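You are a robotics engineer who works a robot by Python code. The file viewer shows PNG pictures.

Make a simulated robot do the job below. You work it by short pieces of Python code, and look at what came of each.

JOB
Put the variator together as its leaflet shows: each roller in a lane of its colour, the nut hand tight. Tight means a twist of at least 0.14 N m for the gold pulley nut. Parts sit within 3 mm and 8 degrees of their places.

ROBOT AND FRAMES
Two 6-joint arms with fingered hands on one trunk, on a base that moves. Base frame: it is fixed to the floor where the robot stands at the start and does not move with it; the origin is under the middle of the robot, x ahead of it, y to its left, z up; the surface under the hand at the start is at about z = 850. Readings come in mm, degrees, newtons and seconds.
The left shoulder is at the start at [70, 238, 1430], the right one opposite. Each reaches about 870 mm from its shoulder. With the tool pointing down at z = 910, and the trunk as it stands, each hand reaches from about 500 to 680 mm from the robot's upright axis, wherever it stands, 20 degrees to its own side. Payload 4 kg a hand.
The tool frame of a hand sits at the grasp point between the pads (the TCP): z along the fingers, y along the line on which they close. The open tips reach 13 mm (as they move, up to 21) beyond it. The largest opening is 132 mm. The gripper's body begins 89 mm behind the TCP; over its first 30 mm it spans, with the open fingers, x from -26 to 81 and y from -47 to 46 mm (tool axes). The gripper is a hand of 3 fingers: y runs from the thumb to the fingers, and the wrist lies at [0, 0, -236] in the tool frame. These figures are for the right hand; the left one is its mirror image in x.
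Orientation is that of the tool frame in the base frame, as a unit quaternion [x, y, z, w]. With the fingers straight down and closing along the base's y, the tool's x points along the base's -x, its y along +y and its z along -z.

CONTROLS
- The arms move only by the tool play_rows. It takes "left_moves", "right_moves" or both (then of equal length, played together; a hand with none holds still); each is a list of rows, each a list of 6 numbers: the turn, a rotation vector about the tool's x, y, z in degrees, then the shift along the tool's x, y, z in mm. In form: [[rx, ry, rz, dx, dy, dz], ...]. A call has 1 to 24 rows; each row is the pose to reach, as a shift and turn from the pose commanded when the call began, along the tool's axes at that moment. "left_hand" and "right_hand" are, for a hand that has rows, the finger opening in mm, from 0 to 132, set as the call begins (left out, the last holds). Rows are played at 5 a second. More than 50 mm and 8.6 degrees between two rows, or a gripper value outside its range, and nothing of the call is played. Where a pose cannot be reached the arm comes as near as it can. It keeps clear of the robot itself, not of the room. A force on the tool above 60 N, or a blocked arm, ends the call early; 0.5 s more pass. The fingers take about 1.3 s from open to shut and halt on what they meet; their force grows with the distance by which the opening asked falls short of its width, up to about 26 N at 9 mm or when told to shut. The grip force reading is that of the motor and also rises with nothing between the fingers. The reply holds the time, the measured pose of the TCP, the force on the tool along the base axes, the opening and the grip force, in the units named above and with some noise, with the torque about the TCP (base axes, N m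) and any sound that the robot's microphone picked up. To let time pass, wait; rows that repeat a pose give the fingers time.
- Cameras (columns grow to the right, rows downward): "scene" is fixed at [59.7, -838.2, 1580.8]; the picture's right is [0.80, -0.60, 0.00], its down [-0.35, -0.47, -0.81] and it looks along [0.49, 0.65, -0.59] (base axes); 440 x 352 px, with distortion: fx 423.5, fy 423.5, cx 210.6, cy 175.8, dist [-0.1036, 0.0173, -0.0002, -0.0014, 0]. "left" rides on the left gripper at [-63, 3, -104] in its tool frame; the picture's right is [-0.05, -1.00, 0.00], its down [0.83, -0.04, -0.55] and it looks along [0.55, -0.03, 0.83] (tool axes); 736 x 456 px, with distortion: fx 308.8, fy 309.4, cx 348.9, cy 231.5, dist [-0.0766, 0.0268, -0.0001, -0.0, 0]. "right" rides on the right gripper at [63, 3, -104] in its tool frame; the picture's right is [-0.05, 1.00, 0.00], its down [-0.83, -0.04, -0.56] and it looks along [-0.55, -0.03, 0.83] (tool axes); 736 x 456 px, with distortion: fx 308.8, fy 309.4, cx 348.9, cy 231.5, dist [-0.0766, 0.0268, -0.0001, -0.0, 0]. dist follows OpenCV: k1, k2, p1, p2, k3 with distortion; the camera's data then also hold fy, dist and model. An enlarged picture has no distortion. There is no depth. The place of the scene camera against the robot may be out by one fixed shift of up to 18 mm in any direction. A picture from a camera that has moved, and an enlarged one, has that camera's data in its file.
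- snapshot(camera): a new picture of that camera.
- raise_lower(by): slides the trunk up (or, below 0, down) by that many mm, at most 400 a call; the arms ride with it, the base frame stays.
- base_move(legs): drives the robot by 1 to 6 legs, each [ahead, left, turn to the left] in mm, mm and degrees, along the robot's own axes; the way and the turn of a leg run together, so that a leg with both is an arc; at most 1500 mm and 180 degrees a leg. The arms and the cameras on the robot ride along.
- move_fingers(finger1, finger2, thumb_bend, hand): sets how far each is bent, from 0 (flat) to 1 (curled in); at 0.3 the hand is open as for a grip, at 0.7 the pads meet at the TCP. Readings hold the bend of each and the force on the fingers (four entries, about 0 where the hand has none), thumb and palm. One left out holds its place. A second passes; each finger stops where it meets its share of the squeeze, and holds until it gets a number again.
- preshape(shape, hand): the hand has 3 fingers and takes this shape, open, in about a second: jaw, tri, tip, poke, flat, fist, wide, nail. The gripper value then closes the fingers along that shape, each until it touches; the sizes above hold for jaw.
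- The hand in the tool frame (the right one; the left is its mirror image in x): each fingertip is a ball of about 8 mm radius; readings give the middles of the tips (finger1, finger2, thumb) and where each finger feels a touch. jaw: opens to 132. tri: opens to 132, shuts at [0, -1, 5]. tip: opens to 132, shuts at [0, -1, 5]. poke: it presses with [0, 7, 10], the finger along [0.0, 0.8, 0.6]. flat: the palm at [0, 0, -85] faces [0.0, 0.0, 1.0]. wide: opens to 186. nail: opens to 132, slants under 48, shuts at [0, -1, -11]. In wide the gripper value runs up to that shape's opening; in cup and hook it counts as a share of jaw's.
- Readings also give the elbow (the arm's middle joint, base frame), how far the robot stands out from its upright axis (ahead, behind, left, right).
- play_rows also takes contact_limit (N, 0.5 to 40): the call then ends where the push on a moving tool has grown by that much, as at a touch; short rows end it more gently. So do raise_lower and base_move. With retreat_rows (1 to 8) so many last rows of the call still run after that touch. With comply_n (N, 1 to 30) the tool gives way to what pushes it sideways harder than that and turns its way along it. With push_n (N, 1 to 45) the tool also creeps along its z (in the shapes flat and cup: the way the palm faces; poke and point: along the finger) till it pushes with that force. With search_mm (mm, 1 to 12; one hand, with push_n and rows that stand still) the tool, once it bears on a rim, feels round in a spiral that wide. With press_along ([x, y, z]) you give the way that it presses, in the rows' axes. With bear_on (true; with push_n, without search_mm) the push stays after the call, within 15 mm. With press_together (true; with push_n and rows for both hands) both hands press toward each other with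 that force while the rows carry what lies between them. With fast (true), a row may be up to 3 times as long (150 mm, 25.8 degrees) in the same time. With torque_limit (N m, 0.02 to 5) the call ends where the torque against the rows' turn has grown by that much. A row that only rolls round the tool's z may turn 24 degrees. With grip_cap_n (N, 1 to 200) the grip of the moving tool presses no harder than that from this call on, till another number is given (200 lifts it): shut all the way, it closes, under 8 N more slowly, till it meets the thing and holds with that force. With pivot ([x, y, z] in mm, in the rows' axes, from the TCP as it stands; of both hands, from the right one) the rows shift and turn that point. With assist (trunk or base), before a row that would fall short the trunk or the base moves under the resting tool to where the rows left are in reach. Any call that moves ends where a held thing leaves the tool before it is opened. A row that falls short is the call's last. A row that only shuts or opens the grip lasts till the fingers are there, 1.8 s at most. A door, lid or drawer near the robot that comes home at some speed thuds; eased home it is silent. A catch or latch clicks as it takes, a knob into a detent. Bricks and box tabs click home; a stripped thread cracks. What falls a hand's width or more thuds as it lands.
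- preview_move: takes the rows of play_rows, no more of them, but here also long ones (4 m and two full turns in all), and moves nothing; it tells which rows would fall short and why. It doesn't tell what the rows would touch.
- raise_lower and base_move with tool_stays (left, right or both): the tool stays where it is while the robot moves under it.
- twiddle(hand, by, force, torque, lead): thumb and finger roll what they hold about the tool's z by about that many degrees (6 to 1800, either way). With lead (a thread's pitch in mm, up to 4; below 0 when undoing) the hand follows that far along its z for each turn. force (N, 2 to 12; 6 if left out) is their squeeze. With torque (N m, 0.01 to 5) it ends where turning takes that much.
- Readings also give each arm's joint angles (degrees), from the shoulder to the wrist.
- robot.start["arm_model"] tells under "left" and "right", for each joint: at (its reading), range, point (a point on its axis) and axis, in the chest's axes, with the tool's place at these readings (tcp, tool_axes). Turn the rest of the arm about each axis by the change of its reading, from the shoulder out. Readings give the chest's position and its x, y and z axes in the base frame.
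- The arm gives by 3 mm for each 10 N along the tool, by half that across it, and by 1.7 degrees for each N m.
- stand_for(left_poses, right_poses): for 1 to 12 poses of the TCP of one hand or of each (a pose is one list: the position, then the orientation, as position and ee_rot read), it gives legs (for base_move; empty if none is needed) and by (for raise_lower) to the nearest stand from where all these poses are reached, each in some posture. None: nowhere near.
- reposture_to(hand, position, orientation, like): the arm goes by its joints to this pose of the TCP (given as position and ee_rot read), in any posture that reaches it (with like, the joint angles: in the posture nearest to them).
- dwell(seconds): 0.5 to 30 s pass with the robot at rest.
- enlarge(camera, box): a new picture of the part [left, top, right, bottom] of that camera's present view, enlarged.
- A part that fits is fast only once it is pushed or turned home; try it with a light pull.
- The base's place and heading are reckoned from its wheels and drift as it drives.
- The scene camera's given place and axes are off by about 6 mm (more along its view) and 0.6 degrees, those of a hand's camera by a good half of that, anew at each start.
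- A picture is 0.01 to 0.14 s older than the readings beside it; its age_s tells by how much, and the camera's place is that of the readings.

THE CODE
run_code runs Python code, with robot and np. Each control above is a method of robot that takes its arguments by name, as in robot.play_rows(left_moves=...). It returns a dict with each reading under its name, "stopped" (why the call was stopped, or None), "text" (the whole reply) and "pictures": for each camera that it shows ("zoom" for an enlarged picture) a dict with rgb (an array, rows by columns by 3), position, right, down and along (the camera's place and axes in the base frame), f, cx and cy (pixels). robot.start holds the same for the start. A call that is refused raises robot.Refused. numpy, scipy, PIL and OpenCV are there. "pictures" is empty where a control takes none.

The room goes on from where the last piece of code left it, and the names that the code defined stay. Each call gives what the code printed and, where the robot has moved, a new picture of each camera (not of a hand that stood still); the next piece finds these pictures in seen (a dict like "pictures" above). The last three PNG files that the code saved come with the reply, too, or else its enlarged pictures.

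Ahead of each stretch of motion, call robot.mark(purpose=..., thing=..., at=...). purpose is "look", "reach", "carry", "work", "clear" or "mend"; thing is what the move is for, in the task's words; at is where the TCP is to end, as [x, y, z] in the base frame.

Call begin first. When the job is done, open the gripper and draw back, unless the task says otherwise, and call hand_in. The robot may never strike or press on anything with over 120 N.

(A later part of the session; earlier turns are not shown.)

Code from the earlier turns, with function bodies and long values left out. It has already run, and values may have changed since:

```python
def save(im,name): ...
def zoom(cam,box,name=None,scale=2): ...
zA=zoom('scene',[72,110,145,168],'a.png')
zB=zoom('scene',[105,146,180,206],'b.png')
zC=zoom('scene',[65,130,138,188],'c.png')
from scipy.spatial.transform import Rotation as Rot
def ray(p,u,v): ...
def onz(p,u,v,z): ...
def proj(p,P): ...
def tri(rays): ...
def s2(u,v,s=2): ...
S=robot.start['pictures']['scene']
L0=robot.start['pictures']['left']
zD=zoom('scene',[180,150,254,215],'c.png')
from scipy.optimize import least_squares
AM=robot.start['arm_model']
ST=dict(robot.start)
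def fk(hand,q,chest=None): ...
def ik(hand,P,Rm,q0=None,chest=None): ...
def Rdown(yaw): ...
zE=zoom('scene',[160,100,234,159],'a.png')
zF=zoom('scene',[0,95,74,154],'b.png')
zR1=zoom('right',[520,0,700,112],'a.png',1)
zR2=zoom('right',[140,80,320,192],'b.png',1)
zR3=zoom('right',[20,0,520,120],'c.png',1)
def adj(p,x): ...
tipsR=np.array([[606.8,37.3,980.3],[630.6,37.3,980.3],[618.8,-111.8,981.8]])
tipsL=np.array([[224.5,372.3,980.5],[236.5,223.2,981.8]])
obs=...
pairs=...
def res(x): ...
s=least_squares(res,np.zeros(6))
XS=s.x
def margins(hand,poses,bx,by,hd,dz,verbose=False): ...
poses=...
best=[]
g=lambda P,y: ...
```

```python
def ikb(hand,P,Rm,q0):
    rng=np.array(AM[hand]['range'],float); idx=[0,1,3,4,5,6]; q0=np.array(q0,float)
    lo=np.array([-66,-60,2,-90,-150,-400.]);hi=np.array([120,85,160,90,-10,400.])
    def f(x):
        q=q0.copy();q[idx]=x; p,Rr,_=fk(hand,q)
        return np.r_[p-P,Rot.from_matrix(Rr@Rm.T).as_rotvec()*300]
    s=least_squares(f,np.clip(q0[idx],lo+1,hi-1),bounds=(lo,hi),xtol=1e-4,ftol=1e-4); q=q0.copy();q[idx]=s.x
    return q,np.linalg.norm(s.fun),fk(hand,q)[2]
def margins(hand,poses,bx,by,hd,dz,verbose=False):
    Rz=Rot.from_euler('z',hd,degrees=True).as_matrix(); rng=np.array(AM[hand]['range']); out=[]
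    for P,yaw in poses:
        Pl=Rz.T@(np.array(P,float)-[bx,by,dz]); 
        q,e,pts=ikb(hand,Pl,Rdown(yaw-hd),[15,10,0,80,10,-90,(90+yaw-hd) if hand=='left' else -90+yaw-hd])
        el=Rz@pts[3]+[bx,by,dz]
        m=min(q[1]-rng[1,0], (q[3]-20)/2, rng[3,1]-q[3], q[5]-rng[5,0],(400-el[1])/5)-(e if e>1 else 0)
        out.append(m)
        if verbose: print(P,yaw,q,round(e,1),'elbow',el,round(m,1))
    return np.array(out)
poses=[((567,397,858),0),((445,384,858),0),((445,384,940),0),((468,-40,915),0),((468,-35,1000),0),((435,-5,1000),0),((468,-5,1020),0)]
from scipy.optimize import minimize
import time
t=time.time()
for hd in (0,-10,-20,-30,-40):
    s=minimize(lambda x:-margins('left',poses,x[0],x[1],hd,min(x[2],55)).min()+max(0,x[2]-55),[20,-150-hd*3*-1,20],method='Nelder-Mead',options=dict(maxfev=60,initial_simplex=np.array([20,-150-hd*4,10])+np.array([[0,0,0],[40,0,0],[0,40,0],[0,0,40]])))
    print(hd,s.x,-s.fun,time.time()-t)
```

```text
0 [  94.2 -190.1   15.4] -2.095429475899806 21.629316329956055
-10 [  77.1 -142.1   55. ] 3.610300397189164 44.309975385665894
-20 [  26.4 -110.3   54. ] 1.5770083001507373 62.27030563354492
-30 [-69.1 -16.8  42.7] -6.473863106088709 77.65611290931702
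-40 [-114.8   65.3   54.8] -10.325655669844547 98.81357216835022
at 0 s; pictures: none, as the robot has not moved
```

```python
poses2=poses+[((580,346,858),0),((552,213,885),0),((552,213,990),0),((450,205,960),0),((440,332,858),0),((468,-5,975),0),((468,30,990),0)]
for c in [(75,-145,-12,50),(75,-160,-12,30),(60,-150,-17,40)]:
    print(c); margins('left',poses2,*c,verbose=True)
for P in [(200,-280,880),(230,-290,900),(260,-280,930),(300,-260,985)]:
    q,e,pts=ikb('right',np.array(P,float),Rdown(0),[0,10,0,110,0,-100,-90]); print(P,q,round(e,1),pts[3],pts[5])
```

```text
(75, -145, -12, 50)
(567, 397, 858) 0 [ 16.6  41.    0.   32.6  44.9 -62.9  63.7] 0.0 elbow [ 333.4  257.7 1256.7] 6.3
(445, 384, 858) 0 [-22.7  51.3   0.   69.8  60.4 -55.8  83. ] 0.0 elbow [ 197.3  327.4 1283.6] 14.5
(445, 384, 940) 0 [-45.5  76.8   0.   87.1  79.8 -43.9  97.9] 0.0 elbow [ 228.2  384.2 1407.3] 3.2
(468, -40, 915) 0 [-10.  -11.    0.  103.1 -10.8 -92.8  99.5] 0.0 elbow [ 156.8   17.9 1165. ] 12.0
(468, -35, 1000) 0 [  -8.7  -13.8    0.   117.3  -14.3 -107.7   95.4] 0.0 elbow [ 160.9    1.6 1167.8] 7.3
(435, -5, 1000) 0 [ -15.6   -8.7    0.   124.    -8.9 -108.    96.9] 0.0 elbow [ 128.7   36.6 1166.9] 7.0
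(468, -5, 1020) 0 [  -8.5   -6.     0.   121.7   -6.4 -113.    98.6] 0.0 elbow [ 170.    43.4 1160.4] 2.0
(580, 346, 858) 0 [ 12.2  38.    0.   45.   40.9 -66.7  73.7] 0.0 elbow [ 316.   248.3 1239.6] 12.5
(552, 213, 885) 0 [ -2.3  31.5   0.   79.9  32.1 -79.1  96.6] 0.0 elbow [ 247.3  232.4 1205.9] 30.0
(552, 213, 990) 0 [ -6.2  44.2   0.   98.4  43.9 -89.9 107.9] 0.0 elbow [ 245.5  290.  1248.4] 22.0
(450, 205, 960) 0 [-29.4  52.9   0.  112.2  46.  -75.2 120.2] 0.0 elbow [ 180.1  336.9 1297. ] 12.6
(440, 332, 858) 0 [-25.6  48.8   0.   79.9  53.1 -58.   93. ] 0.0 elbow [ 181.2  321.7 1276.7] 15.7
(468, -5, 975) 0 [ -10.5   -5.1    0.   115.2   -5.1 -104.6   99.8] 0.0 elbow [ 160.3   50.8 1160.7] 10.4
(468, 30, 990) 0 [ -11.3    4.5    0.   118.7    4.6 -107.3  104.3] 0.0 elbow [ 167.   104.1 1160.9] 7.7
(75, -160, -12, 30)
(567, 397, 858) 0 [ 14.7  43.7   0.   36.2  47.3 -65.5  64.2] 0.0 elbow [ 325.8  255.9 1243.6] 8.1
(445, 384, 858) 0 [-26.   55.9   0.   71.6  65.5 -55.   83.4] 0.0 elbow [ 198.7  327.9 1285.5] 14.4
(445, 384, 940) 0 [-52.1  85.    0.   85.9  90.  -38.4  95.5] 8.5 elbow [ 256.8  370.5 1419.2] -2.6
(468, -40, 915) 0 [-10.5  -8.7   0.  107.6  -8.6 -96.8  99.4] 0.0 elbow [ 156.3   16.  1143.1] 14.3
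(468, -35, 1000) 0 [  -8.1  -10.5    0.   120.9  -11.2 -112.3   96.2] 0.0 elbow [ 167.5    3.5 1143.8] 2.7
(435, -5, 1000) 0 [ -15.    -4.2    0.   127.6   -4.3 -112.4   99.3] 0.0 elbow [ 136.4   46.  1143.6] 2.6
(468, -5, 1020) 0 [  -7.7   -1.4    0.   124.9   -1.6 -117.2  101.1] 0.0 elbow [ 179.5   52.3 1138.5] -2.2
(580, 346, 858) 0 [ 10.6  40.9   0.   48.2  43.6 -69.   74.1] 0.0 elbow [ 310.   247.5 1227.6] 14.1
(552, 213, 885) 0 [ -3.7  35.5   0.   82.7  36.  -80.4  97.7] 0.0 elbow [ 245.5  236.8 1197.8] 31.4
(552, 213, 990) 0 [ -7.6  50.    0.   99.9  49.4 -88.9 109.6] 0.0 elbow [ 247.7  297.1 1252. ] 20.6
(450, 205, 960) 0 [-34.2  64.5   0.  114.1  53.3 -68.4 125.4] 0.0 elbow [ 202.3  351.3 1328.9] 9.7
(440, 332, 858) 0 [-29.1  54.2   0.   82.   58.3 -56.5  94.2] 0.0 elbow [ 184.6  325.2 1281.6] 15.0
(468, -5, 975) 0 [ -10.3   -1.2    0.   118.8   -1.3 -108.5  101.4] 0.0 elbow [ 165.7   56.5 1139.4] 6.5
(468, 30, 990) 0 [ -11.1    9.7    0.   121.9   10.1 -110.4  107.4] 0.0 elbow [ 174.5  116.6 1144.3] 4.6
(60, -150, -17, 40)
(567, 397, 858) 0 [ 11.6  46.    0.   32.2  52.9 -62.1  63.5] 0.0 elbow [ 335.9  255.  1258. ] 6.1
(445, 384, 858) 0 [-31.1  57.2   0.   69.5  70.6 -49.7  84.3] 0.0 elbow [ 214.9  332.6 1305.9] 13.5
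(445, 384, 940) 0 [-54.8  82.3   0.   83.4  90.  -36.   96.9] 17.4 elbow [ 273.4  365.2 1420.8] -10.5
(468, -40, 915) 0 [-10.7  -2.9   0.  106.4  -2.8 -95.7 106.2] 0.0 elbow [ 164.2   49.8 1150. ] 19.3
(468, -35, 1000) 0 [  -8.8   -2.5    0.   120.2   -2.7 -111.4  105.6] 0.0 elbow [ 175.1   48.5 1149.1] 3.6
(435, -5, 1000) 0 [ -16.3    4.     0.   126.7    4.1 -110.3  109.5] 0.0 elbow [ 145.8   95.4 1154.8] 4.7
(468, -5, 1020) 0 [  -9.3    7.     0.   124.3    7.6 -114.7  111.3] 0.0 elbow [ 188.2  100.1 1151.3] 0.3
(580, 346, 858) 0 [  6.8  43.7   0.   45.6  49.  -65.3  74.8] 0.0 elbow [ 317.2  251.3 1243.7] 12.8
(552, 213, 885) 0 [ -7.7  39.6   0.   81.3  40.7 -75.7 101.3] 0.0 elbow [ 254.   252.6 1221.3] 29.5
(552, 213, 990) 0 [-14.9  57.8   0.   99.2  56.1 -80.1 114.9] 0.0 elbow [ 262.3  319.9 1297.1] 16.0
(450, 205, 960) 0 [-43.5  73.9   0.  113.   56.9 -56.3 133.8] 0.0 elbow [ 249.7  362.2 1384.8] 7.6
(440, 332, 858) 0 [-34.   55.8   0.   80.1  62.2 -50.9  96.4] 0.0 elbow [ 202.6  332.  1304.1] 13.6
(468, -5, 975) 0 [ -11.5    5.9    0.   117.9    6.  -106.2  109.9] 0.0 elbow [ 174.3   97.8 1151.7] 8.8
(468, 30, 990) 0 [ -13.4   17.1    0.   121.1   17.3 -106.3  116.1] 0.0 elbow [ 185.   158.7 1165.1] 8.7
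(200, -280, 880) [-40.8  15.4   0.  126.1  11.6 -84.4 -81. ] 0.0 [-108.1 -322.9 1176.6] [ 200.  -280.  1116.4]
(230, -290, 900) [-35.7  19.7   0.  126.9  15.9 -89.6 -78.3] 0.0 [ -80.4 -345.6 1167.3] [ 230.  -290.  1136.4]
(260, -280, 930) [-29.2  17.    0.  129.2  14.9 -98.6 -79.2] 0.0 [ -52.1 -331.4 1147.8] [ 260.  -280.  1166.4]
(300, -260, 985) [ -18.1    9.9    0.   132.6   10.3 -113.9  -82.7] 0.0 [   1.4 -292.9 1120.6] [ 300.  -260.  1221.4]
at 0 s; pictures: none, as the robot has not moved
```

```python
from scipy.interpolate import PchipInterpolator
from scipy.spatial.transform import Slerp
def upd(r):
    for k,v in r.items():
        if k not in ('pictures','text'): ST[k]=v
    return r
def pose(h='left'):
    return np.array(ST[h+'_position'],float),Rot.from_quat(ST[h+'_ee_rot']).as_matrix()
def yaw_of(Rm): return float(np.degrees(np.arctan2(-Rm[0,1],Rm[1,1])))
def brief(r,h='left'):
    P,Rm=pose(h)
    print('t',r.get('time_s'),'stop',r.get('stopped'),'P',P,'yaw %.1f'%yaw_of(Rm),'z',np.round(Rm[:,2],3).tolist(),'F',ST[h+'_ft_force'],'T',ST[h+'_torque'],'w',ST[h+'_width'],'gf',ST[h+'_gripper_force'],'q',ST[h+'_joint angles'])
    for ln in r['text'].split('\n'):
        if not any(ln.startswith(k) for k in ('left_','right_','time_s','chest','trunk','robot x','stands out')): print('  >',ln)
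def to_rows(h,Ps,Rs):
    P0,R0_=pose(h)
    return [list(map(float,np.r_[np.degrees(Rot.from_matrix(R0_.T@Rm).as_rotvec()),R0_.T@(P-P0)])) for P,Rm in zip(Ps,Rs)]
def path(h,wps,step=40,astep=7.5,n=None,ease=0.5):
    # wps: list of (P,yaw); yaw is unwrapped, about the vertical; smooth curve through them
    P0,R0_=pose(h); y0=yaw_of(R0_); y0+=360*np.round((cur_yaw(h)-y0)/360)
    X=np.array([np.r_[P0,y0]]+[np.r_[np.array(P,float),y] for P,y in wps])
    d=np.maximum(np.linalg.norm(np.diff(X[:,:3],axis=0),axis=1)/step,np.abs(np.diff(X[:,3]))/astep)+1e-6
    s=np.r_[0,np.cumsum(d)]; f=PchipInterpolator(s,X)
    ss=np.linspace(0,s[-1],600); Y=f(ss)
    dd=np.maximum(np.linalg.norm(np.diff(Y[:,:3],axis=0),axis=1)/step,np.abs(np.diff(Y[:,3]))/astep); c=np.r_[0,np.cumsum(dd)]
    if n is None: n=int(np.ceil(c[-1]+ (1.0 if c[-1]>1 else 0)))
    n=max(n,1)
    w=np.ones(n)
    if n>=3: w[0]=w[-1]=ease
    u=np.cumsum(w)/w.sum()*c[-1]; Z=f(np.interp(u,c,ss))
    return [z[:3] for z in Z],[Rdown(z[3]) for z in Z]
def cur_yaw(h):
    y=yaw_of(pose(h)[1]); q7=ST[h+'_joint angles'][6]; est=(q7-90 if h=='left' else q7+90)+ST['robot x, y, heading'][2]
    return y+360*np.round((est-y)/360)
def go(wps,h='left',width=None,step=40,astep=7.5,n=None,hold=0,preview=False,**kw):
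    Ps,Rs=path(h,wps,step,astep,n); rows=to_rows(h,Ps,Rs); rows+=[rows[-1]]*hold
    if preview:
        print(len(rows),robot.preview_move(**{h+'_moves':rows})['text']); return Ps
    a={h+'_moves':rows}; a.update(kw)
    if width is not None: a[h+'_hand']=float(width)
    r=upd(robot.play_rows(**a)); brief(r,h); return r
wp=[((520,-110,992),0),((400,-200,975),0),((290,-262,935),0),((222,-290,872),0)]
print(np.array(go(wp,'right',preview=True)))
margins('left',poses2,70,-118,-12,45,verbose=True)
```

```text
14 right hand would fall short: row 1, 2, 3, 4, 5, 6, 7, 8, 9, 10, 11, 12, 13, 14 (row 1: the arm would meet the robot's body; short by 17.0 mm and 0.0 degrees; another posture of the arm reaches the last pose; with assist the robot looks for a place from which the rows are in reach)
right fingertips at the last pose, as now bent (base frame): [[210.0, -217.0, 868.0], [234.0, -217.0, 868.0], [221.0, -366.0, 868.0]]
[[ 603.4  -48.3  987.6]
 [ 572.3  -71.3  990.5]
 [ 541.   -94.4  991.8]
 [ 509.9 -117.6  991.8]
 [ 479.3 -141.4  989.4]
 [ 448.9 -165.1  984.7]
 [ 418.  -187.9  978.7]
 [ 386.  -208.8  971.9]
 [ 353.7 -228.3  962.6]
 [ 321.5 -246.2  950.4]
 [ 289.7 -262.1  934.8]
 [ 260.3 -275.3  913.3]
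 [ 234.2 -285.7  886.5]
 [ 222.  -290.   872. ]]
(567, 397, 858) 0 [ 11.8  40.3   0.   43.1  43.8 -66.1  70.9] 0.0 elbow [ 309.8  285.8 1241.9] 11.5
(445, 384, 858) 0 [-23.6  50.6   0.   75.4  56.9 -57.7  88.6] 0.0 elbow [ 187.7  352.8 1276.5] 9.4
(445, 384, 940) 0 [-44.7  76.8   0.   91.8  75.1 -45.7 104.4] 0.0 elbow [ 224.4  411.  1402. ] -2.2
(468, -40, 915) 0 [ -8.2 -15.8   0.  101.3 -15.7 -92.6  98.9] 0.0 elbow [ 156.7   17.2 1165.6] 7.2
(468, -35, 1000) 0 [  -7.1  -20.2    0.   115.3  -21.  -106.6   93.2] 0.0 elbow [ 158.9   -7.2 1172.9] 2.8
(435, -5, 1000) 0 [ -13.9  -16.8    0.   122.5  -17.1 -107.3   92.6] 0.0 elbow [ 126.    18.  1170.1] 6.2
(468, -5, 1020) 0 [  -6.7  -13.6    0.   120.1  -14.6 -112.5   94.7] 0.0 elbow [ 167.2   27.3 1162.1] 2.5
(580, 346, 858) 0 [ 10.3  36.6   0.   51.5  38.9 -69.4  78.6] 0.0 elbow [ 302.5  270.8 1227.3] 15.7
(552, 213, 885) 0 [ -1.1  28.2   0.   81.9  28.5 -81.8  98.2] 0.0 elbow [ 244.7  242.6 1192.2] 31.0
(552, 213, 990) 0 [ -3.4  39.2   0.  100.1  39.3 -94.4 108.4] 0.0 elbow [ 245.9  294.6 1225.4] 20.6
(450, 205, 960) 0 [-25.3  46.    0.  114.1  41.  -82.3 119.2] 0.0 elbow [ 170.3  339.  1260.8] 12.2
(440, 332, 858) 0 [-25.3  47.1   0.   84.2  49.3 -60.9  97.2] 0.0 elbow [ 173.2  342.7 1264.8] 11.5
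(468, -5, 975) 0 [  -8.6  -11.5    0.   113.7  -11.8 -104.6   97.2] 0.0 elbow [ 158.7   40.5 1160.1] 10.4
(468, 30, 990) 0 [  -9.1   -2.8    0.   117.7   -3.  -108.6  100.6] 0.0 elbow [ 165.1   88.3 1154.3] 6.4
at 0 s; pictures: scene
```

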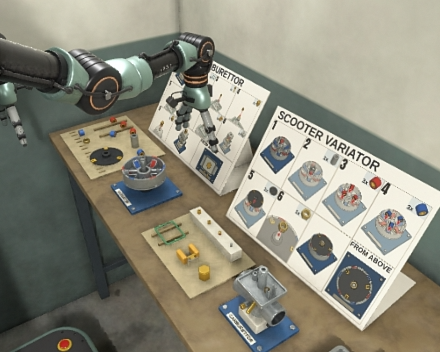

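```python
wp=[((585,-120,992),0),((440,-230,980),0),((300,-280,938),0),((222,-300,872),0)]
go(wp,'right',preview=True)
def probe(P,yaw=0,via=(450,260,950)):
    rows=to_rows('left',[np.array(via,float),np.array(P,float)],[Rdown(0),Rdown(yaw)])
    return robot.preview_move(left_moves=rows)['text'].split('\n')[0]
for x in (340,380,420,460):
  for z in (870,945):
    ok=None
    for y in range(260,100,-15):
        t=probe((x,y,z))
        if 'short' in t: break
        ok=y
    q,_,pts=ikb('left',np.array((x,ok or 260,z),float),Rdown(0),[15,10,0,80,10,-90,90])
    print(x,z,ok,q,pts[3],t[:110])
```

```text
15 every row is in reach
right fingertips at the last pose, as now bent (base frame): [[210.0, -227.0, 868.0], [234.0, -227.0, 868.0], [221.0, -376.0, 868.0]]
340 870 200 [-14.   -8.6   0.  108.   -8.3 -93.7  87.4] [  23.5  189.8 1115.3] left hand would fall short: row 2 (row 2: the arm would meet the robot's body; short by 25.0 mm and 0.0 degree
340 945 215 [ -12.6   -7.     0.   120.6   -7.1 -107.8   86.3] [  31.1  198.7 1113.1] left hand would fall short: row 2 (row 2: the arm would meet the robot's body; short by 14.0 mm and 0.0 degree
380 870 200 [ -6.8  -7.5   0.  101.4  -7.5 -94.5  88.5] [  63.3  195.7 1111. ] left hand would fall short: row 2 (row 2: the arm would meet the robot's body; short by 10.0 mm and 0.0 degree
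380 945 200 [  -5.4   -9.7    0.   113.6  -10.2 -107.8   85.9] [  71.2  183.3 1112.8] left hand would fall short: row 2 (row 2: the arm would meet the robot's body; short by 21.0 mm and 0.0 degree
420 870 185 [  0.4  -9.1   0.   93.7  -9.2 -94.   89.4] [ 103.3  186.6 1113.9] left hand would fall short: row 2 (row 2: the arm would meet the robot's body; short by 20.0 mm and 0.0 degree
420 945 200 [   1.7   -8.2    0.   106.1   -8.6 -107.6   87.6] [ 110.6  191.6 1113.9] left hand would fall short: row 2 (row 2: the arm would meet the robot's body; short by 9.0 mm and 0.0 degrees
460 870 185 [  7.7  -8.    0.   85.2  -7.9 -93.   90.7] [ 143.6  192.8 1119.6] left hand would fall short: row 2 (row 2: the arm would meet the robot's body; short by 9.0 mm and 0.0 degrees
460 945 185 [   8.7   -9.8    0.    97.4  -10.1 -106.1   88.7] [ 148.7  183.1 1122.4] left hand would fall short: row 2 (row 2: the arm would meet the robot's body; short by 17.0 mm and 0.0 degree
at 0 s; pictures: scene
```

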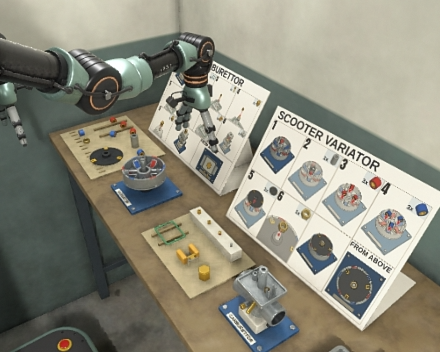

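```python
ps=[((567,397,858),0),((567,390,900),0),((445,384,858),0),((445,375,915),0),((450,205,960),0),((468,-38,965),0),((440,-22,965),0),((468,-5,992),0)]
for c in [(70,-170,-12,25),(60,-165,-14,15),(75,-180,-10,20),(55,-150,-16,15)]:
    print(c); margins('left',ps,*c,verbose=True)
```

```text
(70, -170, -12, 25)
(567, 397, 858) 0 [ 18.5  43.9   0.   31.1  46.5 -65.1  61.1] 0.0 elbow [ 334.7  243.9 1245.7] 5.6
(567, 390, 900) 0 [  7.8  49.3   0.   50.1  52.2 -71.9  71.2] 0.0 elbow [ 296.3  272.9 1251.9] 15.0
(445, 384, 858) 0 [-24.9  56.7   0.   69.8  67.  -55.4  81.5] 0.0 elbow [ 198.8  319.2 1282.8] 16.2
(445, 375, 915) 0 [-42.6  75.    0.   83.3  81.1 -46.   93. ] 0.0 elbow [ 219.9  357.3 1373.5] 8.5
(450, 205, 960) 0 [-35.6  68.8   0.  113.2  56.6 -65.2 125.9] 0.0 elbow [ 208.9  348.7 1343.3] 10.3
(468, -38, 965) 0 [  -8.8   -7.1    0.   116.3   -7.3 -107.2   98.7] 0.0 elbow [ 162.2   12.8 1136.2] 7.8
(440, -22, 965) 0 [ -14.4   -5.     0.   121.4   -5.  -106.9   99.3] 0.0 elbow [ 134.    30.8 1138.3] 8.1
(468, -5, 992) 0 [  -8.7    2.1    0.   121.4    2.3 -112.8  103.2] 0.0 elbow [ 173.3   62.9 1133.9] 2.2
(60, -165, -14, 15)
(567, 397, 858) 0 [ 14.5  46.3   0.   35.3  49.8 -66.4  63.9] 0.0 elbow [ 324.5  252.7 1238.3] 7.7
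(567, 390, 900) 0 [  4.6  52.    0.   52.2  55.8 -71.8  73.4] 0.0 elbow [ 292.   282.2 1250.9] 16.1
(445, 384, 858) 0 [-29.5  60.3   0.   71.8  71.2 -53.   84.2] 0.0 elbow [ 203.2  330.8 1291.9] 13.8
(445, 375, 915) 0 [-51.6  82.9   0.   84.2  90.  -38.3  94.8] 3.5 elbow [ 251.3  359.8 1396.9] 4.6
(450, 205, 960) 0 [-44.3  83.1   0.  114.4  62.7 -53.1 134.9] 0.0 elbow [ 258.4  358.2 1396.7] 8.4
(468, -38, 965) 0 [  -7.7   -4.4    0.   117.3   -4.6 -109.5  101.9] 0.0 elbow [ 167.8   27.6 1124.4] 5.5
(440, -22, 965) 0 [ -13.4   -2.2    0.   122.5   -2.3 -109.1  102.7] 0.0 elbow [ 140.    47.1 1126.6] 5.9
(468, -5, 992) 0 [  -7.7    5.3    0.   122.3    5.8 -114.5  107.1] 0.0 elbow [ 181.    80.3 1124.8] 0.5
(75, -180, -10, 20)
(567, 397, 858) 0 [ 22.1  42.9   0.   28.9  43.8 -65.7  59.1] 0.0 elbow [ 338.7  236.2 1244. ] 4.4
(567, 390, 900) 0 [ 11.2  48.    0.   48.7  49.5 -73.3  69.2] 0.0 elbow [ 297.8  263.5 1245.4] 14.4
(445, 384, 858) 0 [-22.   56.1   0.   69.2  65.5 -57.8  79.6] 0.0 elbow [ 194.   310.2 1273. ] 18.0
(445, 375, 915) 0 [-38.   72.9   0.   82.6  78.7 -50.2  90.8] 0.0 elbow [ 205.9  349.2 1357.5] 10.2
(450, 205, 960) 0 [-32.9  67.    0.  113.   56.4 -68.2 122.8] 0.0 elbow [ 195.5  339.5 1328.6] 12.1
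(468, -38, 965) 0 [  -8.6   -8.2    0.   116.8   -8.6 -108.    96.1] 0.0 elbow [ 161.1   -0.7 1132. ] 7.0
(440, -22, 965) 0 [ -14.1   -5.9    0.   122.    -6.  -107.7   96.7] 0.0 elbow [ 133.    17.3 1133.5] 7.3
(468, -5, 992) 0 [  -8.1    1.     0.   121.8    1.1 -113.8  100.6] 0.0 elbow [ 172.3   49.6 1128.6] 1.2
(55, -150, -16, 15)
(567, 397, 858) 0 [  8.8  47.9   0.   40.8  53.2 -66.3  68.2] 0.0 elbow [ 314.4  270.1 1237.3] 10.4
(567, 390, 900) 0 [ -0.4  54.    0.   55.8  59.2 -70.4  77.1] 0.0 elbow [ 288.1  299.9 1256.5] 17.9
(445, 384, 858) 0 [-34.   62.    0.   74.4  72.9 -50.   88. ] 0.0 elbow [ 210.1  347.  1303.6] 10.6
(445, 375, 915) 0 [-54.7  84.1   0.   85.4  90.  -35.7  98.6] 9.5 elbow [ 267.7  367.7 1401.7] -3.1
(450, 205, 960) 0 [-46.4  85.    0.  115.4  62.  -51.3 139.3] 2.2 elbow [ 277.3  365.4 1404.1] 4.7
(468, -38, 965) 0 [  -7.6   -4.5    0.   117.1   -4.7 -109.5  103.8] 0.0 elbow [ 170.2   37.9 1124.4] 5.5
(440, -22, 965) 0 [ -13.3   -2.7    0.   122.3   -2.8 -109.1  104.5] 0.0 elbow [ 142.3   56.4 1126.6] 5.9
(468, -5, 992) 0 [  -7.7    5.1    0.   122.4    5.6 -114.5  109. ] 0.0 elbow [ 184.    89.7 1124.7] 0.5
at 0 s; pictures: none, as the robot has not moved
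```

```python
robot.mark(purpose="clear",thing="idle right hand, away from the leaflets and the variator",at=[222,-300,872])
r=go(wp,'right',width=60)
if r['stopped'] is None:
    robot.mark(purpose="reach",thing="variator and its parts",at=[358,72,1013])
    r=upd(robot.raise_lower(by=28)); brief(r)
    r=upd(robot.base_move(legs=[[80,-171,-11]])); brief(r); print(r['text'])
```

```text
t 3.6 stop None P [ 221.7 -300.4  873.2] yaw -0.0 z [0.002, 0.0, -1.0] F [1.3, 0.1, 0.1] T [-0.03, 0.0, -0.05] w 59.5 gf 0.1 q [-36.7, 21.0, 0.0, 122.2, 16.8, -83.7, -78.9]
  > right joints allow a turn about the tool's z of: [250.0, -90.0]
t 4.6 stop None P [ 236.   296.5 1014.9] yaw 0.0 z [-0.002, -0.002, -1.0] F [-0.4, 0.1, -0.6] T [0.0, -0.03, 0.0] w 131.8 gf 0.0 q [-34.6, 38.2, 0.0, 140.5, 31.0, -98.0, 118.8]
t 6.8 stop None P [ 353.3   63.3 1015.6] yaw -11.4 z [0.0, 0.0, -1.0] F [0.4, 0.6, -0.2] T [0.02, -0.02, 0.0] w 131.8 gf 0.1 q [-34.6, 38.2, 0.0, 140.6, 31.0, -98.0, 118.8]
time_s: 6.8
left_position: [353.3, 63.3, 1015.6]
left_ee_rot: [0.099, 0.995, 0.0, 0.0]
left_ft_force: [0.4, 0.6, -0.2]
left_torque: [0.02, -0.02, 0.0]
left_width: 131.8
left_gripper_force: 0.1
left_shape: jaw
left_bend: [0.3, 0.3, 0.3]
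left_finger forces: [0.0, 0.0, 0.1, 0.0, 0.0, 0.1]
left_fingertips: [[-11.9, 74.5, 4.8], [11.7, 73.3, 4.3], [-0.6, -75.5, 3.4]]
left_joint angles: [-34.6, 38.2, 0.0, 140.6, 31.0, -98.0, 118.8]
left_elbow: [101.2, 254.4, 1234.5]
right_position: [223.7, -520.2, 899.6]
right_ee_rot: [0.099, 0.995, 0.001, 0.001]
right_ft_force: [0.0, 0.0, -0.1]
right_torque: [-0.04, 0.01, 0.01]
right_width: 59.5
right_gripper_force: 0.1
right_shape: jaw
right_bend: [0.52, 0.52, 0.52]
right_finger forces: [0.0, 0.1, 0.0, 0.0, 0.0, 0.0]
right_fingertips: [[12.0, 38.8, 4.6], [-11.9, 37.8, 5.0], [0.0, -39.2, 3.9]]
right_joint angles: [-36.6, 20.9, 0.0, 122.1, 16.8, -83.7, -79.0]
right_elbow: [-88.9, -508.2, 1198.9]
trunk travel left (down, up): [-903.0, 37.0]
robot x, y, heading: [63.4, -180.5, -11.1]
stands out: [324.0, 264.0, 512.0, 418.0]
chest position: [64.4, -181.7, 1456.8]
chest axes: [[0.9806, -0.1959, -0.0006], [0.1959, 0.9806, 0.0005], [0.0005, -0.0006, 1.0]]
at 7 s; pictures: scene, right, left
```

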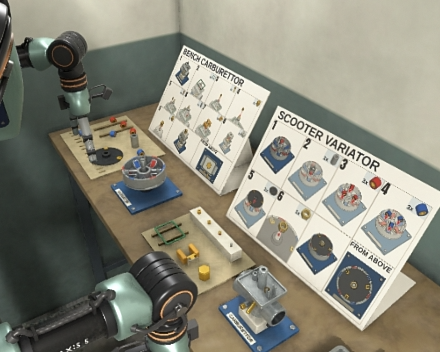

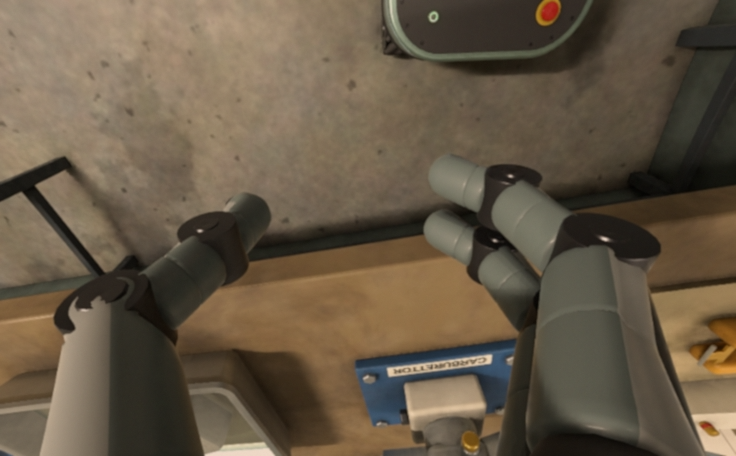

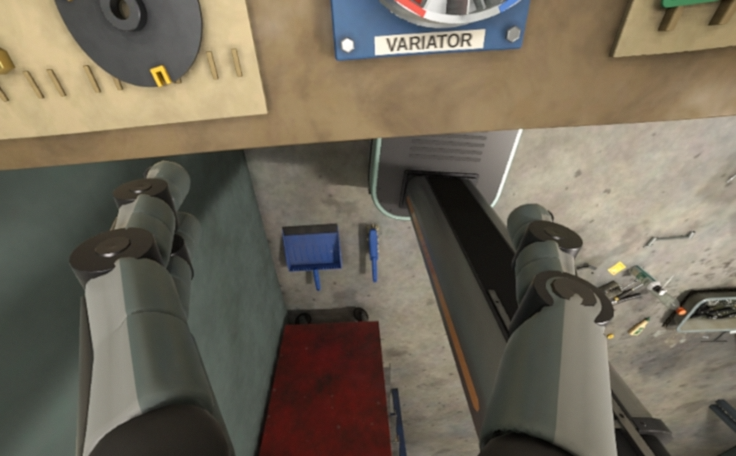

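```python
L1=seen['left']; z1a=zoom('left',[0,0,280,174],'a.png',1); z1b=zoom('left',[320,0,540,136],'b.png',1)
wp=[((450,120,1003),-6),((548,205,985),0)]
go(wp,preview=True)
robot.mark(purpose="reach",thing="sleeve",at=[548,205,985])
r=go(wp,width=50)
```

```text
8 every row is in reach
left fingertips at the last pose, as now bent (base frame): [[560.0, 280.0, 979.0], [536.0, 280.0, 979.0], [548.0, 131.0, 981.0]]
t 9.6 stop None P [549.3 204.9 984.7] yaw -0.2 z [-0.004, 0.006, -1.0] F [-0.4, -0.9, 0.1] T [-0.04, -0.01, -0.03] w 49.3 gf 0.0 q [-4.4, 48.3, 0.0, 96.7, 47.9, -90.2, 106.0]
  > left joints allow a turn about the tool's z of: [270.0, -60.0]
at 10 s; pictures: scene, left, a.png, b.png
```

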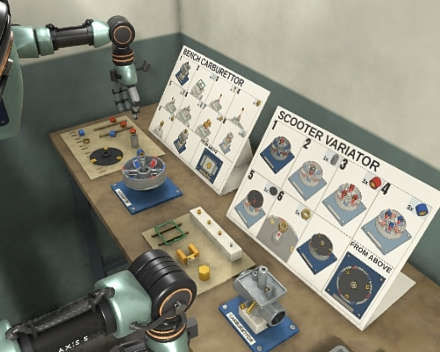

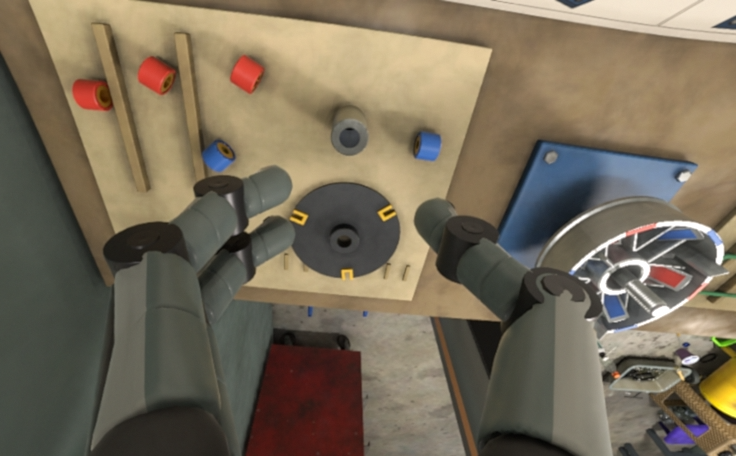

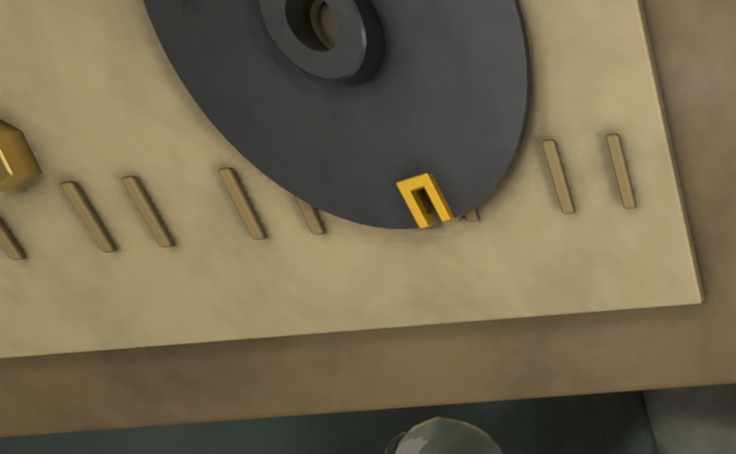

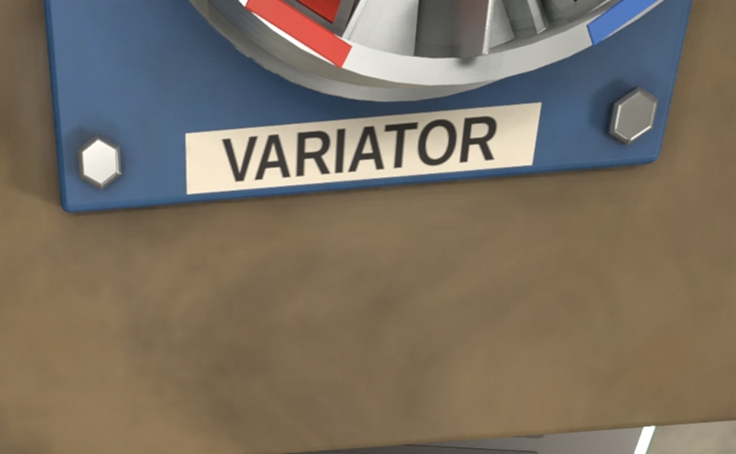

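```python
L2=seen['left']
z2a=zoom('left',[310,85,450,172],'a.png',1); z2b=zoom('left',[60,15,300,180],'b.png',1); z2c=zoom('left',[520,190,736,340],'c.png',1)
z2d=zoom('left',[270,175,440,305],'d.png',1); z2e=zoom('left',[460,30,720,200],'e.png',1)
zH=zoom('scene',[100,85,174,144],'f.png')
```

```text
at 10 s; pictures: d.png, e.png, f.png
```

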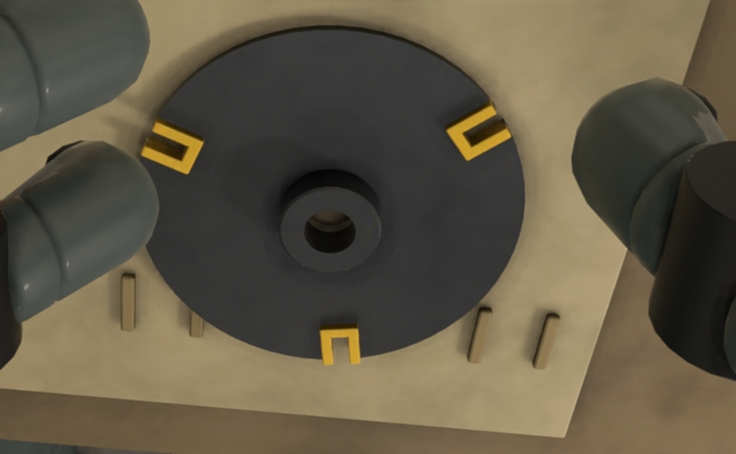

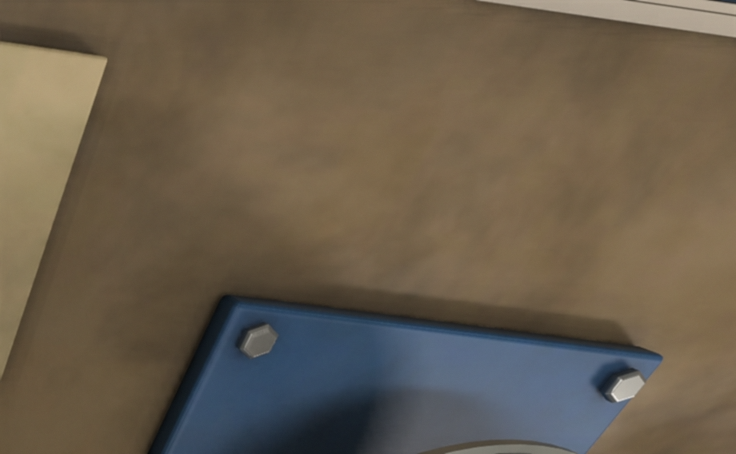

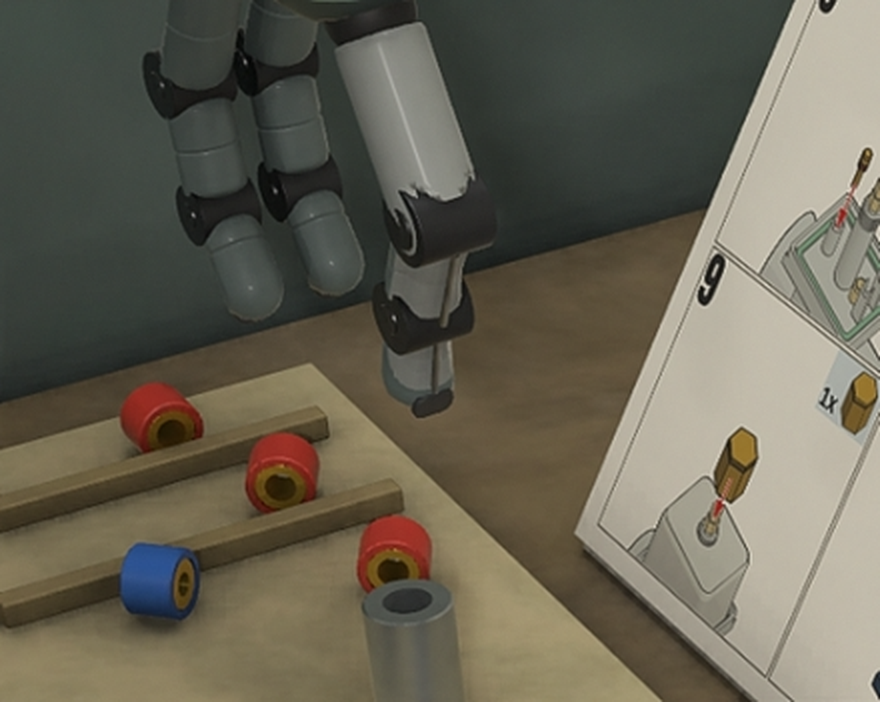

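View /workdir/runs/start0/a.png

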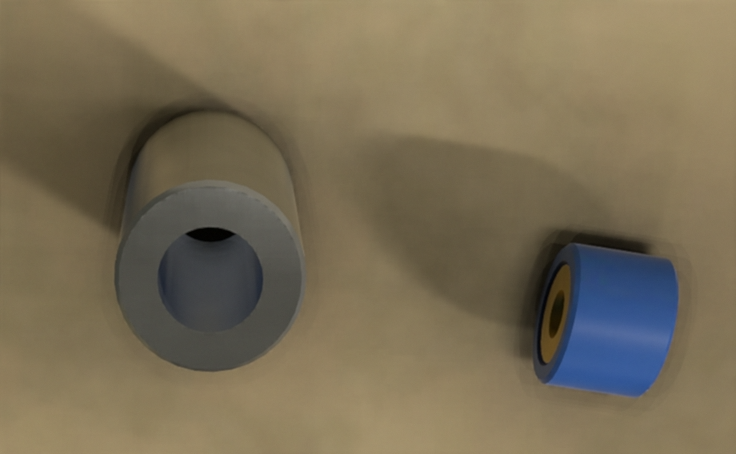

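View /workdir/runs/start0/b.png

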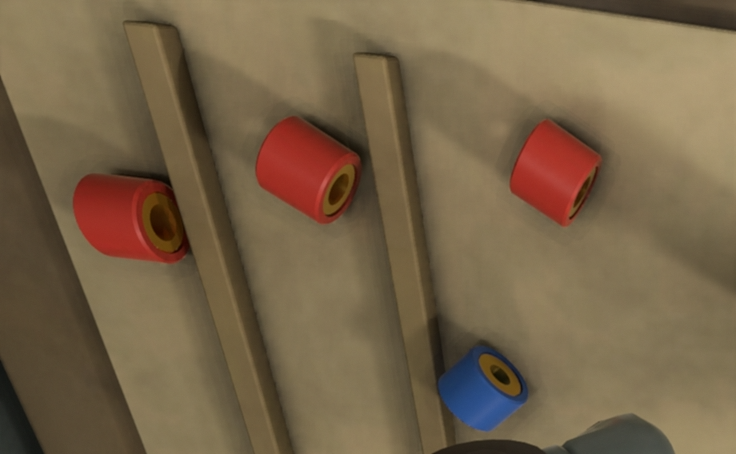

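View /workdir/runs/start0/c.png

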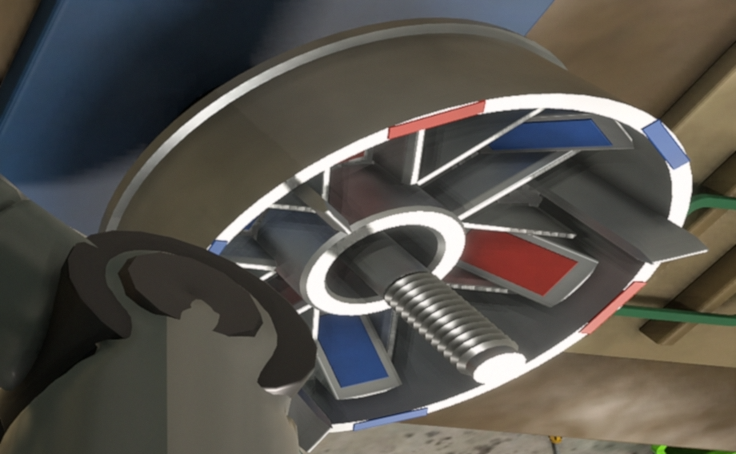

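```python
def camR(p): 
    M=np.array([p['right'],p['down'],p['along']],float).T; U,_,Vt=np.linalg.svd(M); return U@Vt
def adjL(p,x,e=None):
    q=dict(p); C=camR(p); pos=np.array(p['position'])+C@x[:3]; C=C@Rot.from_rotvec(np.radians(x[3:6])).as_matrix()
    if e is not None:
        pos=pos+e[:3]; C=Rot.from_rotvec(np.radians(e[3:6])).as_matrix()@C
    q['position']=pos; q['right'],q['down'],q['along']=C.T
    return q
print([ (z['position'],np.round(z['along'],4).tolist()) for z in (L2,z2a,z2c,z2e)])
OBS=[]  # (point, picture, view id, uv, sigma px)
def ob(name,p,view,uv,sig=1.5): OBS.append((name,p,view,np.array(uv,float),sig))
def obS(name,p,uv,sig=1.0): ob(name,p,'S',s2(*uv),sig)
KNOWN={}
ob('matNR',z1a,'1',(701,302));ob('matNR',z2d,'2',(565,436));obS('matNR',zC,(318,597))
ob('matFR',z2e,'2',(106,57));obS('matFR',zB,(710,90))
ob('phub',z2d,'2',(330,231));obS('phub',zA,(415,518))
ob('gA',z1a,'1',(397,182));ob('gA',z2d,'2',(321,329));obS('gA',zA,(280,587))
ob('gB',z1a,'1',(428,173));ob('gB',z2d,'2',(358,328));obS('gB',zA,(298,605))
ob('st1a',z1a,'1',(612,135));ob('st1a',z2d,'2',(554,316));obS('st1a',zC,(487,487))
ob('st1b',z1a,'1',(629,207));ob('st1b',z2d,'2',(540,367));obS('st1b',zC,(413,511))
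ob('sleeve',z2a,'2',(210.5,278));obS('sleeve',zA,(747,313))
ob('boltFR',z2e,'2',(626,387));obS('boltFR',zB,(853,523))
ob('boltNL',z1b,'1',(100,162));obS('boltNL',zB,(118,448))
ob('shaft',z2c,'2',(499,368));obS('shaft',zB,(442,154))
ob('hub',z2c,'2',(383,262),3);obS('hub',zB,(457,276))
ob('bar1',z2b,'2',(125,22));obS('bar1',zA,(657,116),2)
ob('bar2',z2b,'2',(355,54));obS('bar2',zA,(734,191),2)
ob('rA1',z1b,'1',(247,8),3);ob('rA2',z1b,'1',(342,67),2);obS('rA2',zB,(201,277),2); OBS.pop(-3)
P,Rm=pose(); tips=np.array(ST['left_fingertips'])@Rm.T+P; print(ST['left_fingertips'],tips)
for i,uv in enumerate([(334,265),(252,288),(418,372)]):
    KNOWN['tip2_%d'%i]=tips[i]; obS('tip2_%d'%i,zH,uv,2)
TOOLOBS=[] # (picture, point in camera's nominal frame, uv, sigma)
def toolob(p,Ptool,uv,sig):
    P,Rm=pose(); TOOLOBS.append((p,Rm@np.array(Ptool)+P,np.array(uv,float),sig))
ft=ST['left_fingertips']
print(proj(L2,tips),proj(z2d,tips))
def BA(verbose=True):
    global XS,XL,PT,EV
    names=sorted({o[0] for o in OBS if o[0] not in KNOWN}); views=sorted({o[2] for o in OBS if o[2]!='S'})
    cam=lambda p,v,xs,xl,ev: adj(p,xs) if v=='S' else adjL(p,xl,ev[v])
    ev0={v:EV.get(v,np.zeros(6)) for v in views}
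    P0=[tri([ray(cam(p,v,XS,XL,ev0),*uv) for n2,p,v,uv,s in OBS if n2==n])[0] for n in names]
    def unpack(x):
        ev={v:x[12+6*i:18+6*i] for i,v in enumerate(views)}; k=12+6*len(views)
        pt={n:x[k+3*i:k+3*i+3] for i,n in enumerate(names)}; pt.update(KNOWN); return x[:6],x[6:12],ev,pt
    def f(x):
        xs,xl,ev,pt=unpack(x); r=[]
        for n,p,v,uv,s in OBS: r+=list((proj(cam(p,v,xs,xl,ev),pt[n])[0]-uv)/s)
        for p,P,uv,s in TOOLOBS: r+=list((proj(adjL(p,xl),P)[0]-uv)/s)
        r+=list(xs[:3]/15)+list(xs[3:]/0.8)+list(xl[:3]/2.5)+list(xl[3:]/0.3)
        for v in views: r+=list(ev[v][:3]/0.4)+list(ev[v][3:]/0.12)
        return np.array(r)
    s=least_squares(f,np.r_[XS,XL,np.concatenate([ev0[v] for v in views]),np.ravel(P0)],loss='soft_l1',f_scale=2)
    XS,XL,EV,PT=unpack(s.x)
    if verbose:
        print('XS',np.round(XS,2).tolist(),'XL',np.round(XL,2).tolist())
        r=f(s.x)
        for n in list(PT): print(n,PT[n],[(o[2],np.round(r[2*i:2*i+2]*o[4],1).tolist()) for i,o in enumerate(OBS) if o[0]==n])
        k=2*len(OBS); print('tool',r[k:k+2*len(TOOLOBS)]); print(EV)
XL=np.zeros(6);EV={}
BA()
```

```text
[(array([ 612.6,  208.1, 1089.5]), [-0.5562, -0.024, -0.8307]), (array([ 612.6,  208.1, 1089.5]), [-0.5562, -0.024, -0.8307]), (array([ 612.6,  208.1, 1089.5]), [-0.5562, -0.024, -0.8307]), (array([ 612.6,  208.1, 1089.5]), [-0.5562, -0.024, -0.8307])]
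[[-12.0, 32.7, 4.8], [11.5, 33.4, 5.3], [-0.8, -33.4, 4.3]] [[561.4 237.6 980. ]
 [537.9 238.4 979.6]
 [549.9 171.5 980.2]]
[[267.5 180.4]
 [271.1 230.3]
 [431.2 213.7]] [[ 62.   19. ]
 [ 75.1 193. ]
 [633.4 135.2]]
XS [1.14, -3.55, -16.35, -0.02, 0.02, -0.22] XL [-0.35, -0.09, -2.48, 0.12, -0.03, 0.01]
bar1 [613.1 373.4 863.8] [('2', [0.1, -0.1]), ('S', [-0.6, -0.2])]
bar2 [609.4 321.4 863.2] [('2', [0.2, -0.3]), ('S', [-1.7, -0.3])]
boltFR [531.5 -73.2 863.4] [('2', [0.4, -0.6]), ('S', [-0.6, 0.2])]
boltNL [409.5  55.7 863.1] [('1', [-0.0, 0.1]), ('S', [0.1, -0.0])]
gA [418.4 206.8 864.2] [('1', [-0.6, -0.4]), ('2', [0.6, -0.2]), ('S', [-0.7, 0.3])]
gB [419.  196.7 864. ] [('1', [-0.4, 0.4]), ('2', [0.2, -0.1]), ('S', [0.2, 0.1])]
hub [470.7  -8.3 922.7] [('2', [-0.5, 0.7]), ('S', [0.2, 0.0])]
matFR [609.7 112.9 855.8] [('2', [-0.2, 0.3]), ('S', [0.4, -0.1])]
matNR [369.8 129.4 853.9] [('1', [1.3, 0.2]), ('2', [-0.5, -0.6]), ('S', [-0.1, -0.6])]
phub [456.5 205.9 870.7] [('2', [-0.0, 0.0]), ('S', [0.0, 0.0])]
rA2 [419.   14.6 931.5] [('1', [0.0, -0.1]), ('S', [-0.4, 0.1])]
shaft [470.2  -8.5 956.3] [('2', [0.1, -0.1]), ('S', [-0.1, -0.0])]
sleeve [555.5 206.  896. ] [('2', [-0.1, 0.2]), ('S', [0.4, 0.1])]
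st1a [420.4 141.2 857.4] [('1', [-0.3, 0.1]), ('2', [-0.2, 0.6]), ('S', [0.6, 0.3])]
st1b [401.3 142.5 857.8] [('1', [0.3, -0.2]), ('2', [-0.5, 0.4]), ('S', [0.2, 0.1])]
tip2_0 [561.4 237.6 980. ] [('S', [0.1, -0.8])]
tip2_1 [537.9 238.4 979.6] [('S', [-0.4, 0.4])]
tip2_2 [549.9 171.5 980.2] [('S', [0.6, -0.2])]
tool []
{'1': array([ 0. , -0. ,  0.1,  0. , -0. ,  0. ]), '2': array([ 0.,  0., -0., -0., -0., -0.])}
at 10 s; pictures: none, as the robot has not moved
```

```python
def cL(p,view=None): return adjL(p,XL,EV.get(view))
def cS(p): return adj(p,XS)
c=cL(z2a,'2'); print('OD',np.linalg.norm(onz(c,116,277,896)-onz(c,305,279,896)),'ID',np.linalg.norm(onz(c,158.5,277,896)-onz(c,263,279,896)))
yaw=-4; T=np.array([555.5,206,896.2])+Rdown(yaw)@np.array([0.3,-2.0,0])
robot.mark(purpose="reach",thing="sleeve",at=T.tolist())
r=go([(T+[0,0,35],yaw),(T,yaw)],width=40,step=28)
print(ST['left_fingertips'])
L3=r['pictures']['left']
z3a=zoom('left',[270,150,440,280],'a.png',1)
z3s=zoom('scene',[100,105,174,164],'b.png')
```

```text
OD 23.663870106259672 ID 13.085675680692702
t 11.1 stop None P [555.4 205.1 907.2] yaw -4.0 z [0.012, 0.014, -1.0] F [-2.3, 3.7, 22.6] T [0.58, -0.22, 0.07] w 40.9 gf 0.1 q [-0.5, 36.9, 0.0, 82.5, 36.5, -82.9, 92.9]
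  > left joints allow a turn about the tool's z of: [260.0, -80.0]
[[-12.3, 26.5, 2.0], [11.9, 28.5, 5.1], [0.2, -29.0, 4.2]]
Traceback (most recent call last):
  File "code19", line 9, in <module>
    L3=r['pictures']['left']
       ~~~~~~~~~~~~~^^^^^^^^
KeyError: 'left'
at 11 s; pictures: scene, left
```

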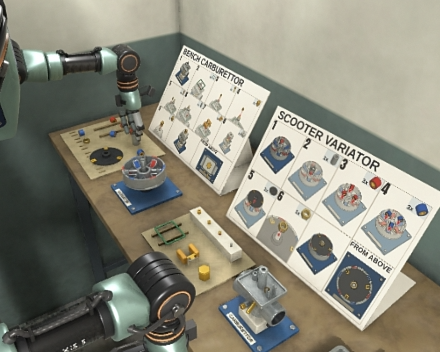

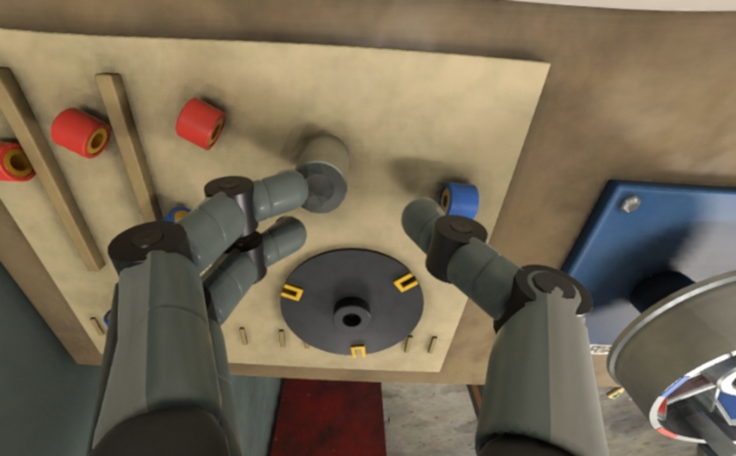

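```python
L3=seen['left']
z3a=zoom('left',[260,120,450,260],'a.png',1)
z3s=zoom('scene',[100,105,174,164],'b.png')
print(L3['position'],L3['along'],L3['age_s'],z3a['position'],z3a['age_s'])
print(proj(cL(z3a),[PT['sleeve'],PT['sleeve']-[0,0,40]]), proj(cL(L3),[PT['sleeve'],PT['phub'],PT['matFR']]),(proj(cS(z3s),[PT['sleeve'],PT['sleeve']-[0,0,40]])+.5)*2-.5)
print(r['text'])
```

```text
[ 617.3  201.5 1011.4] [-0.5  0.  -0.8] 0.021 [ 617.3  201.5 1011.4] 0.021
[[336.2 282.9]
 [341.6 170. ]] [[345.3 206.6]
 [349.7 318.4]
 [547.7  59.5]] [[406.6 364.6]
 [422.5 493.6]]
time_s: 11.1
left_position: [555.4, 205.1, 907.2]
left_ee_rot: [0.035, 0.999, 0.007, 0.006]
left_ft_force: [-2.3, 3.7, 22.6]
left_torque: [0.58, -0.22, 0.07]
left_width: 40.9
left_gripper_force: 0.1
left_shape: jaw
left_bend: [0.6, 0.58, 0.58]
left_finger forces: [23.2, 0.1, 0.0, 0.1, 0.0, 0.1]
left_fingertips: [[-12.3, 26.5, 2.0], [11.9, 28.5, 5.1], [0.2, -29.0, 4.2]]
left_touch: [[-9.0, 24.6, 10.6], -, -]
left_joint angles: [-0.5, 36.9, 0.0, 82.5, 36.5, -82.9, 92.9]
left_elbow: [246.0, 219.5, 1202.1]
right_position: [222.3, -522.8, 900.1]
right_ee_rot: [0.098, 0.995, 0.0, 0.002]
right_ft_force: [0.6, 0.6, -0.1]
right_torque: [0.0, -0.01, 0.01]
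right_width: 59.5
right_gripper_force: 0.1
right_shape: jaw
right_bend: [0.52, 0.52, 0.52]
right_finger forces: [0.0, 0.0, 0.0, 0.0, 0.0, 0.1]
right_fingertips: [[12.0, 38.8, 4.6], [-11.9, 37.8, 5.0], [0.0, -39.2, 3.9]]
right_joint angles: [-36.6, 20.8, 0.0, 122.0, 16.7, -83.7, -79.1]
right_elbow: [-87.3, -510.4, 1199.8]
left joints allow a turn about the tool's z of: [260.0, -80.0]
trunk travel left (down, up): [-903.0, 37.0]
robot x, y, heading: [63.3, -180.3, -11.1]
stands out: [493.0, 264.0, 542.0, 419.0]
chest position: [61.2, -183.3, 1457.2]
chest axes: [[0.9807, -0.1957, 0.0016], [0.1957, 0.9807, 0.0018], [-0.0019, -0.0014, 1.0]]
at 11 s; pictures: a.png, b.png
```

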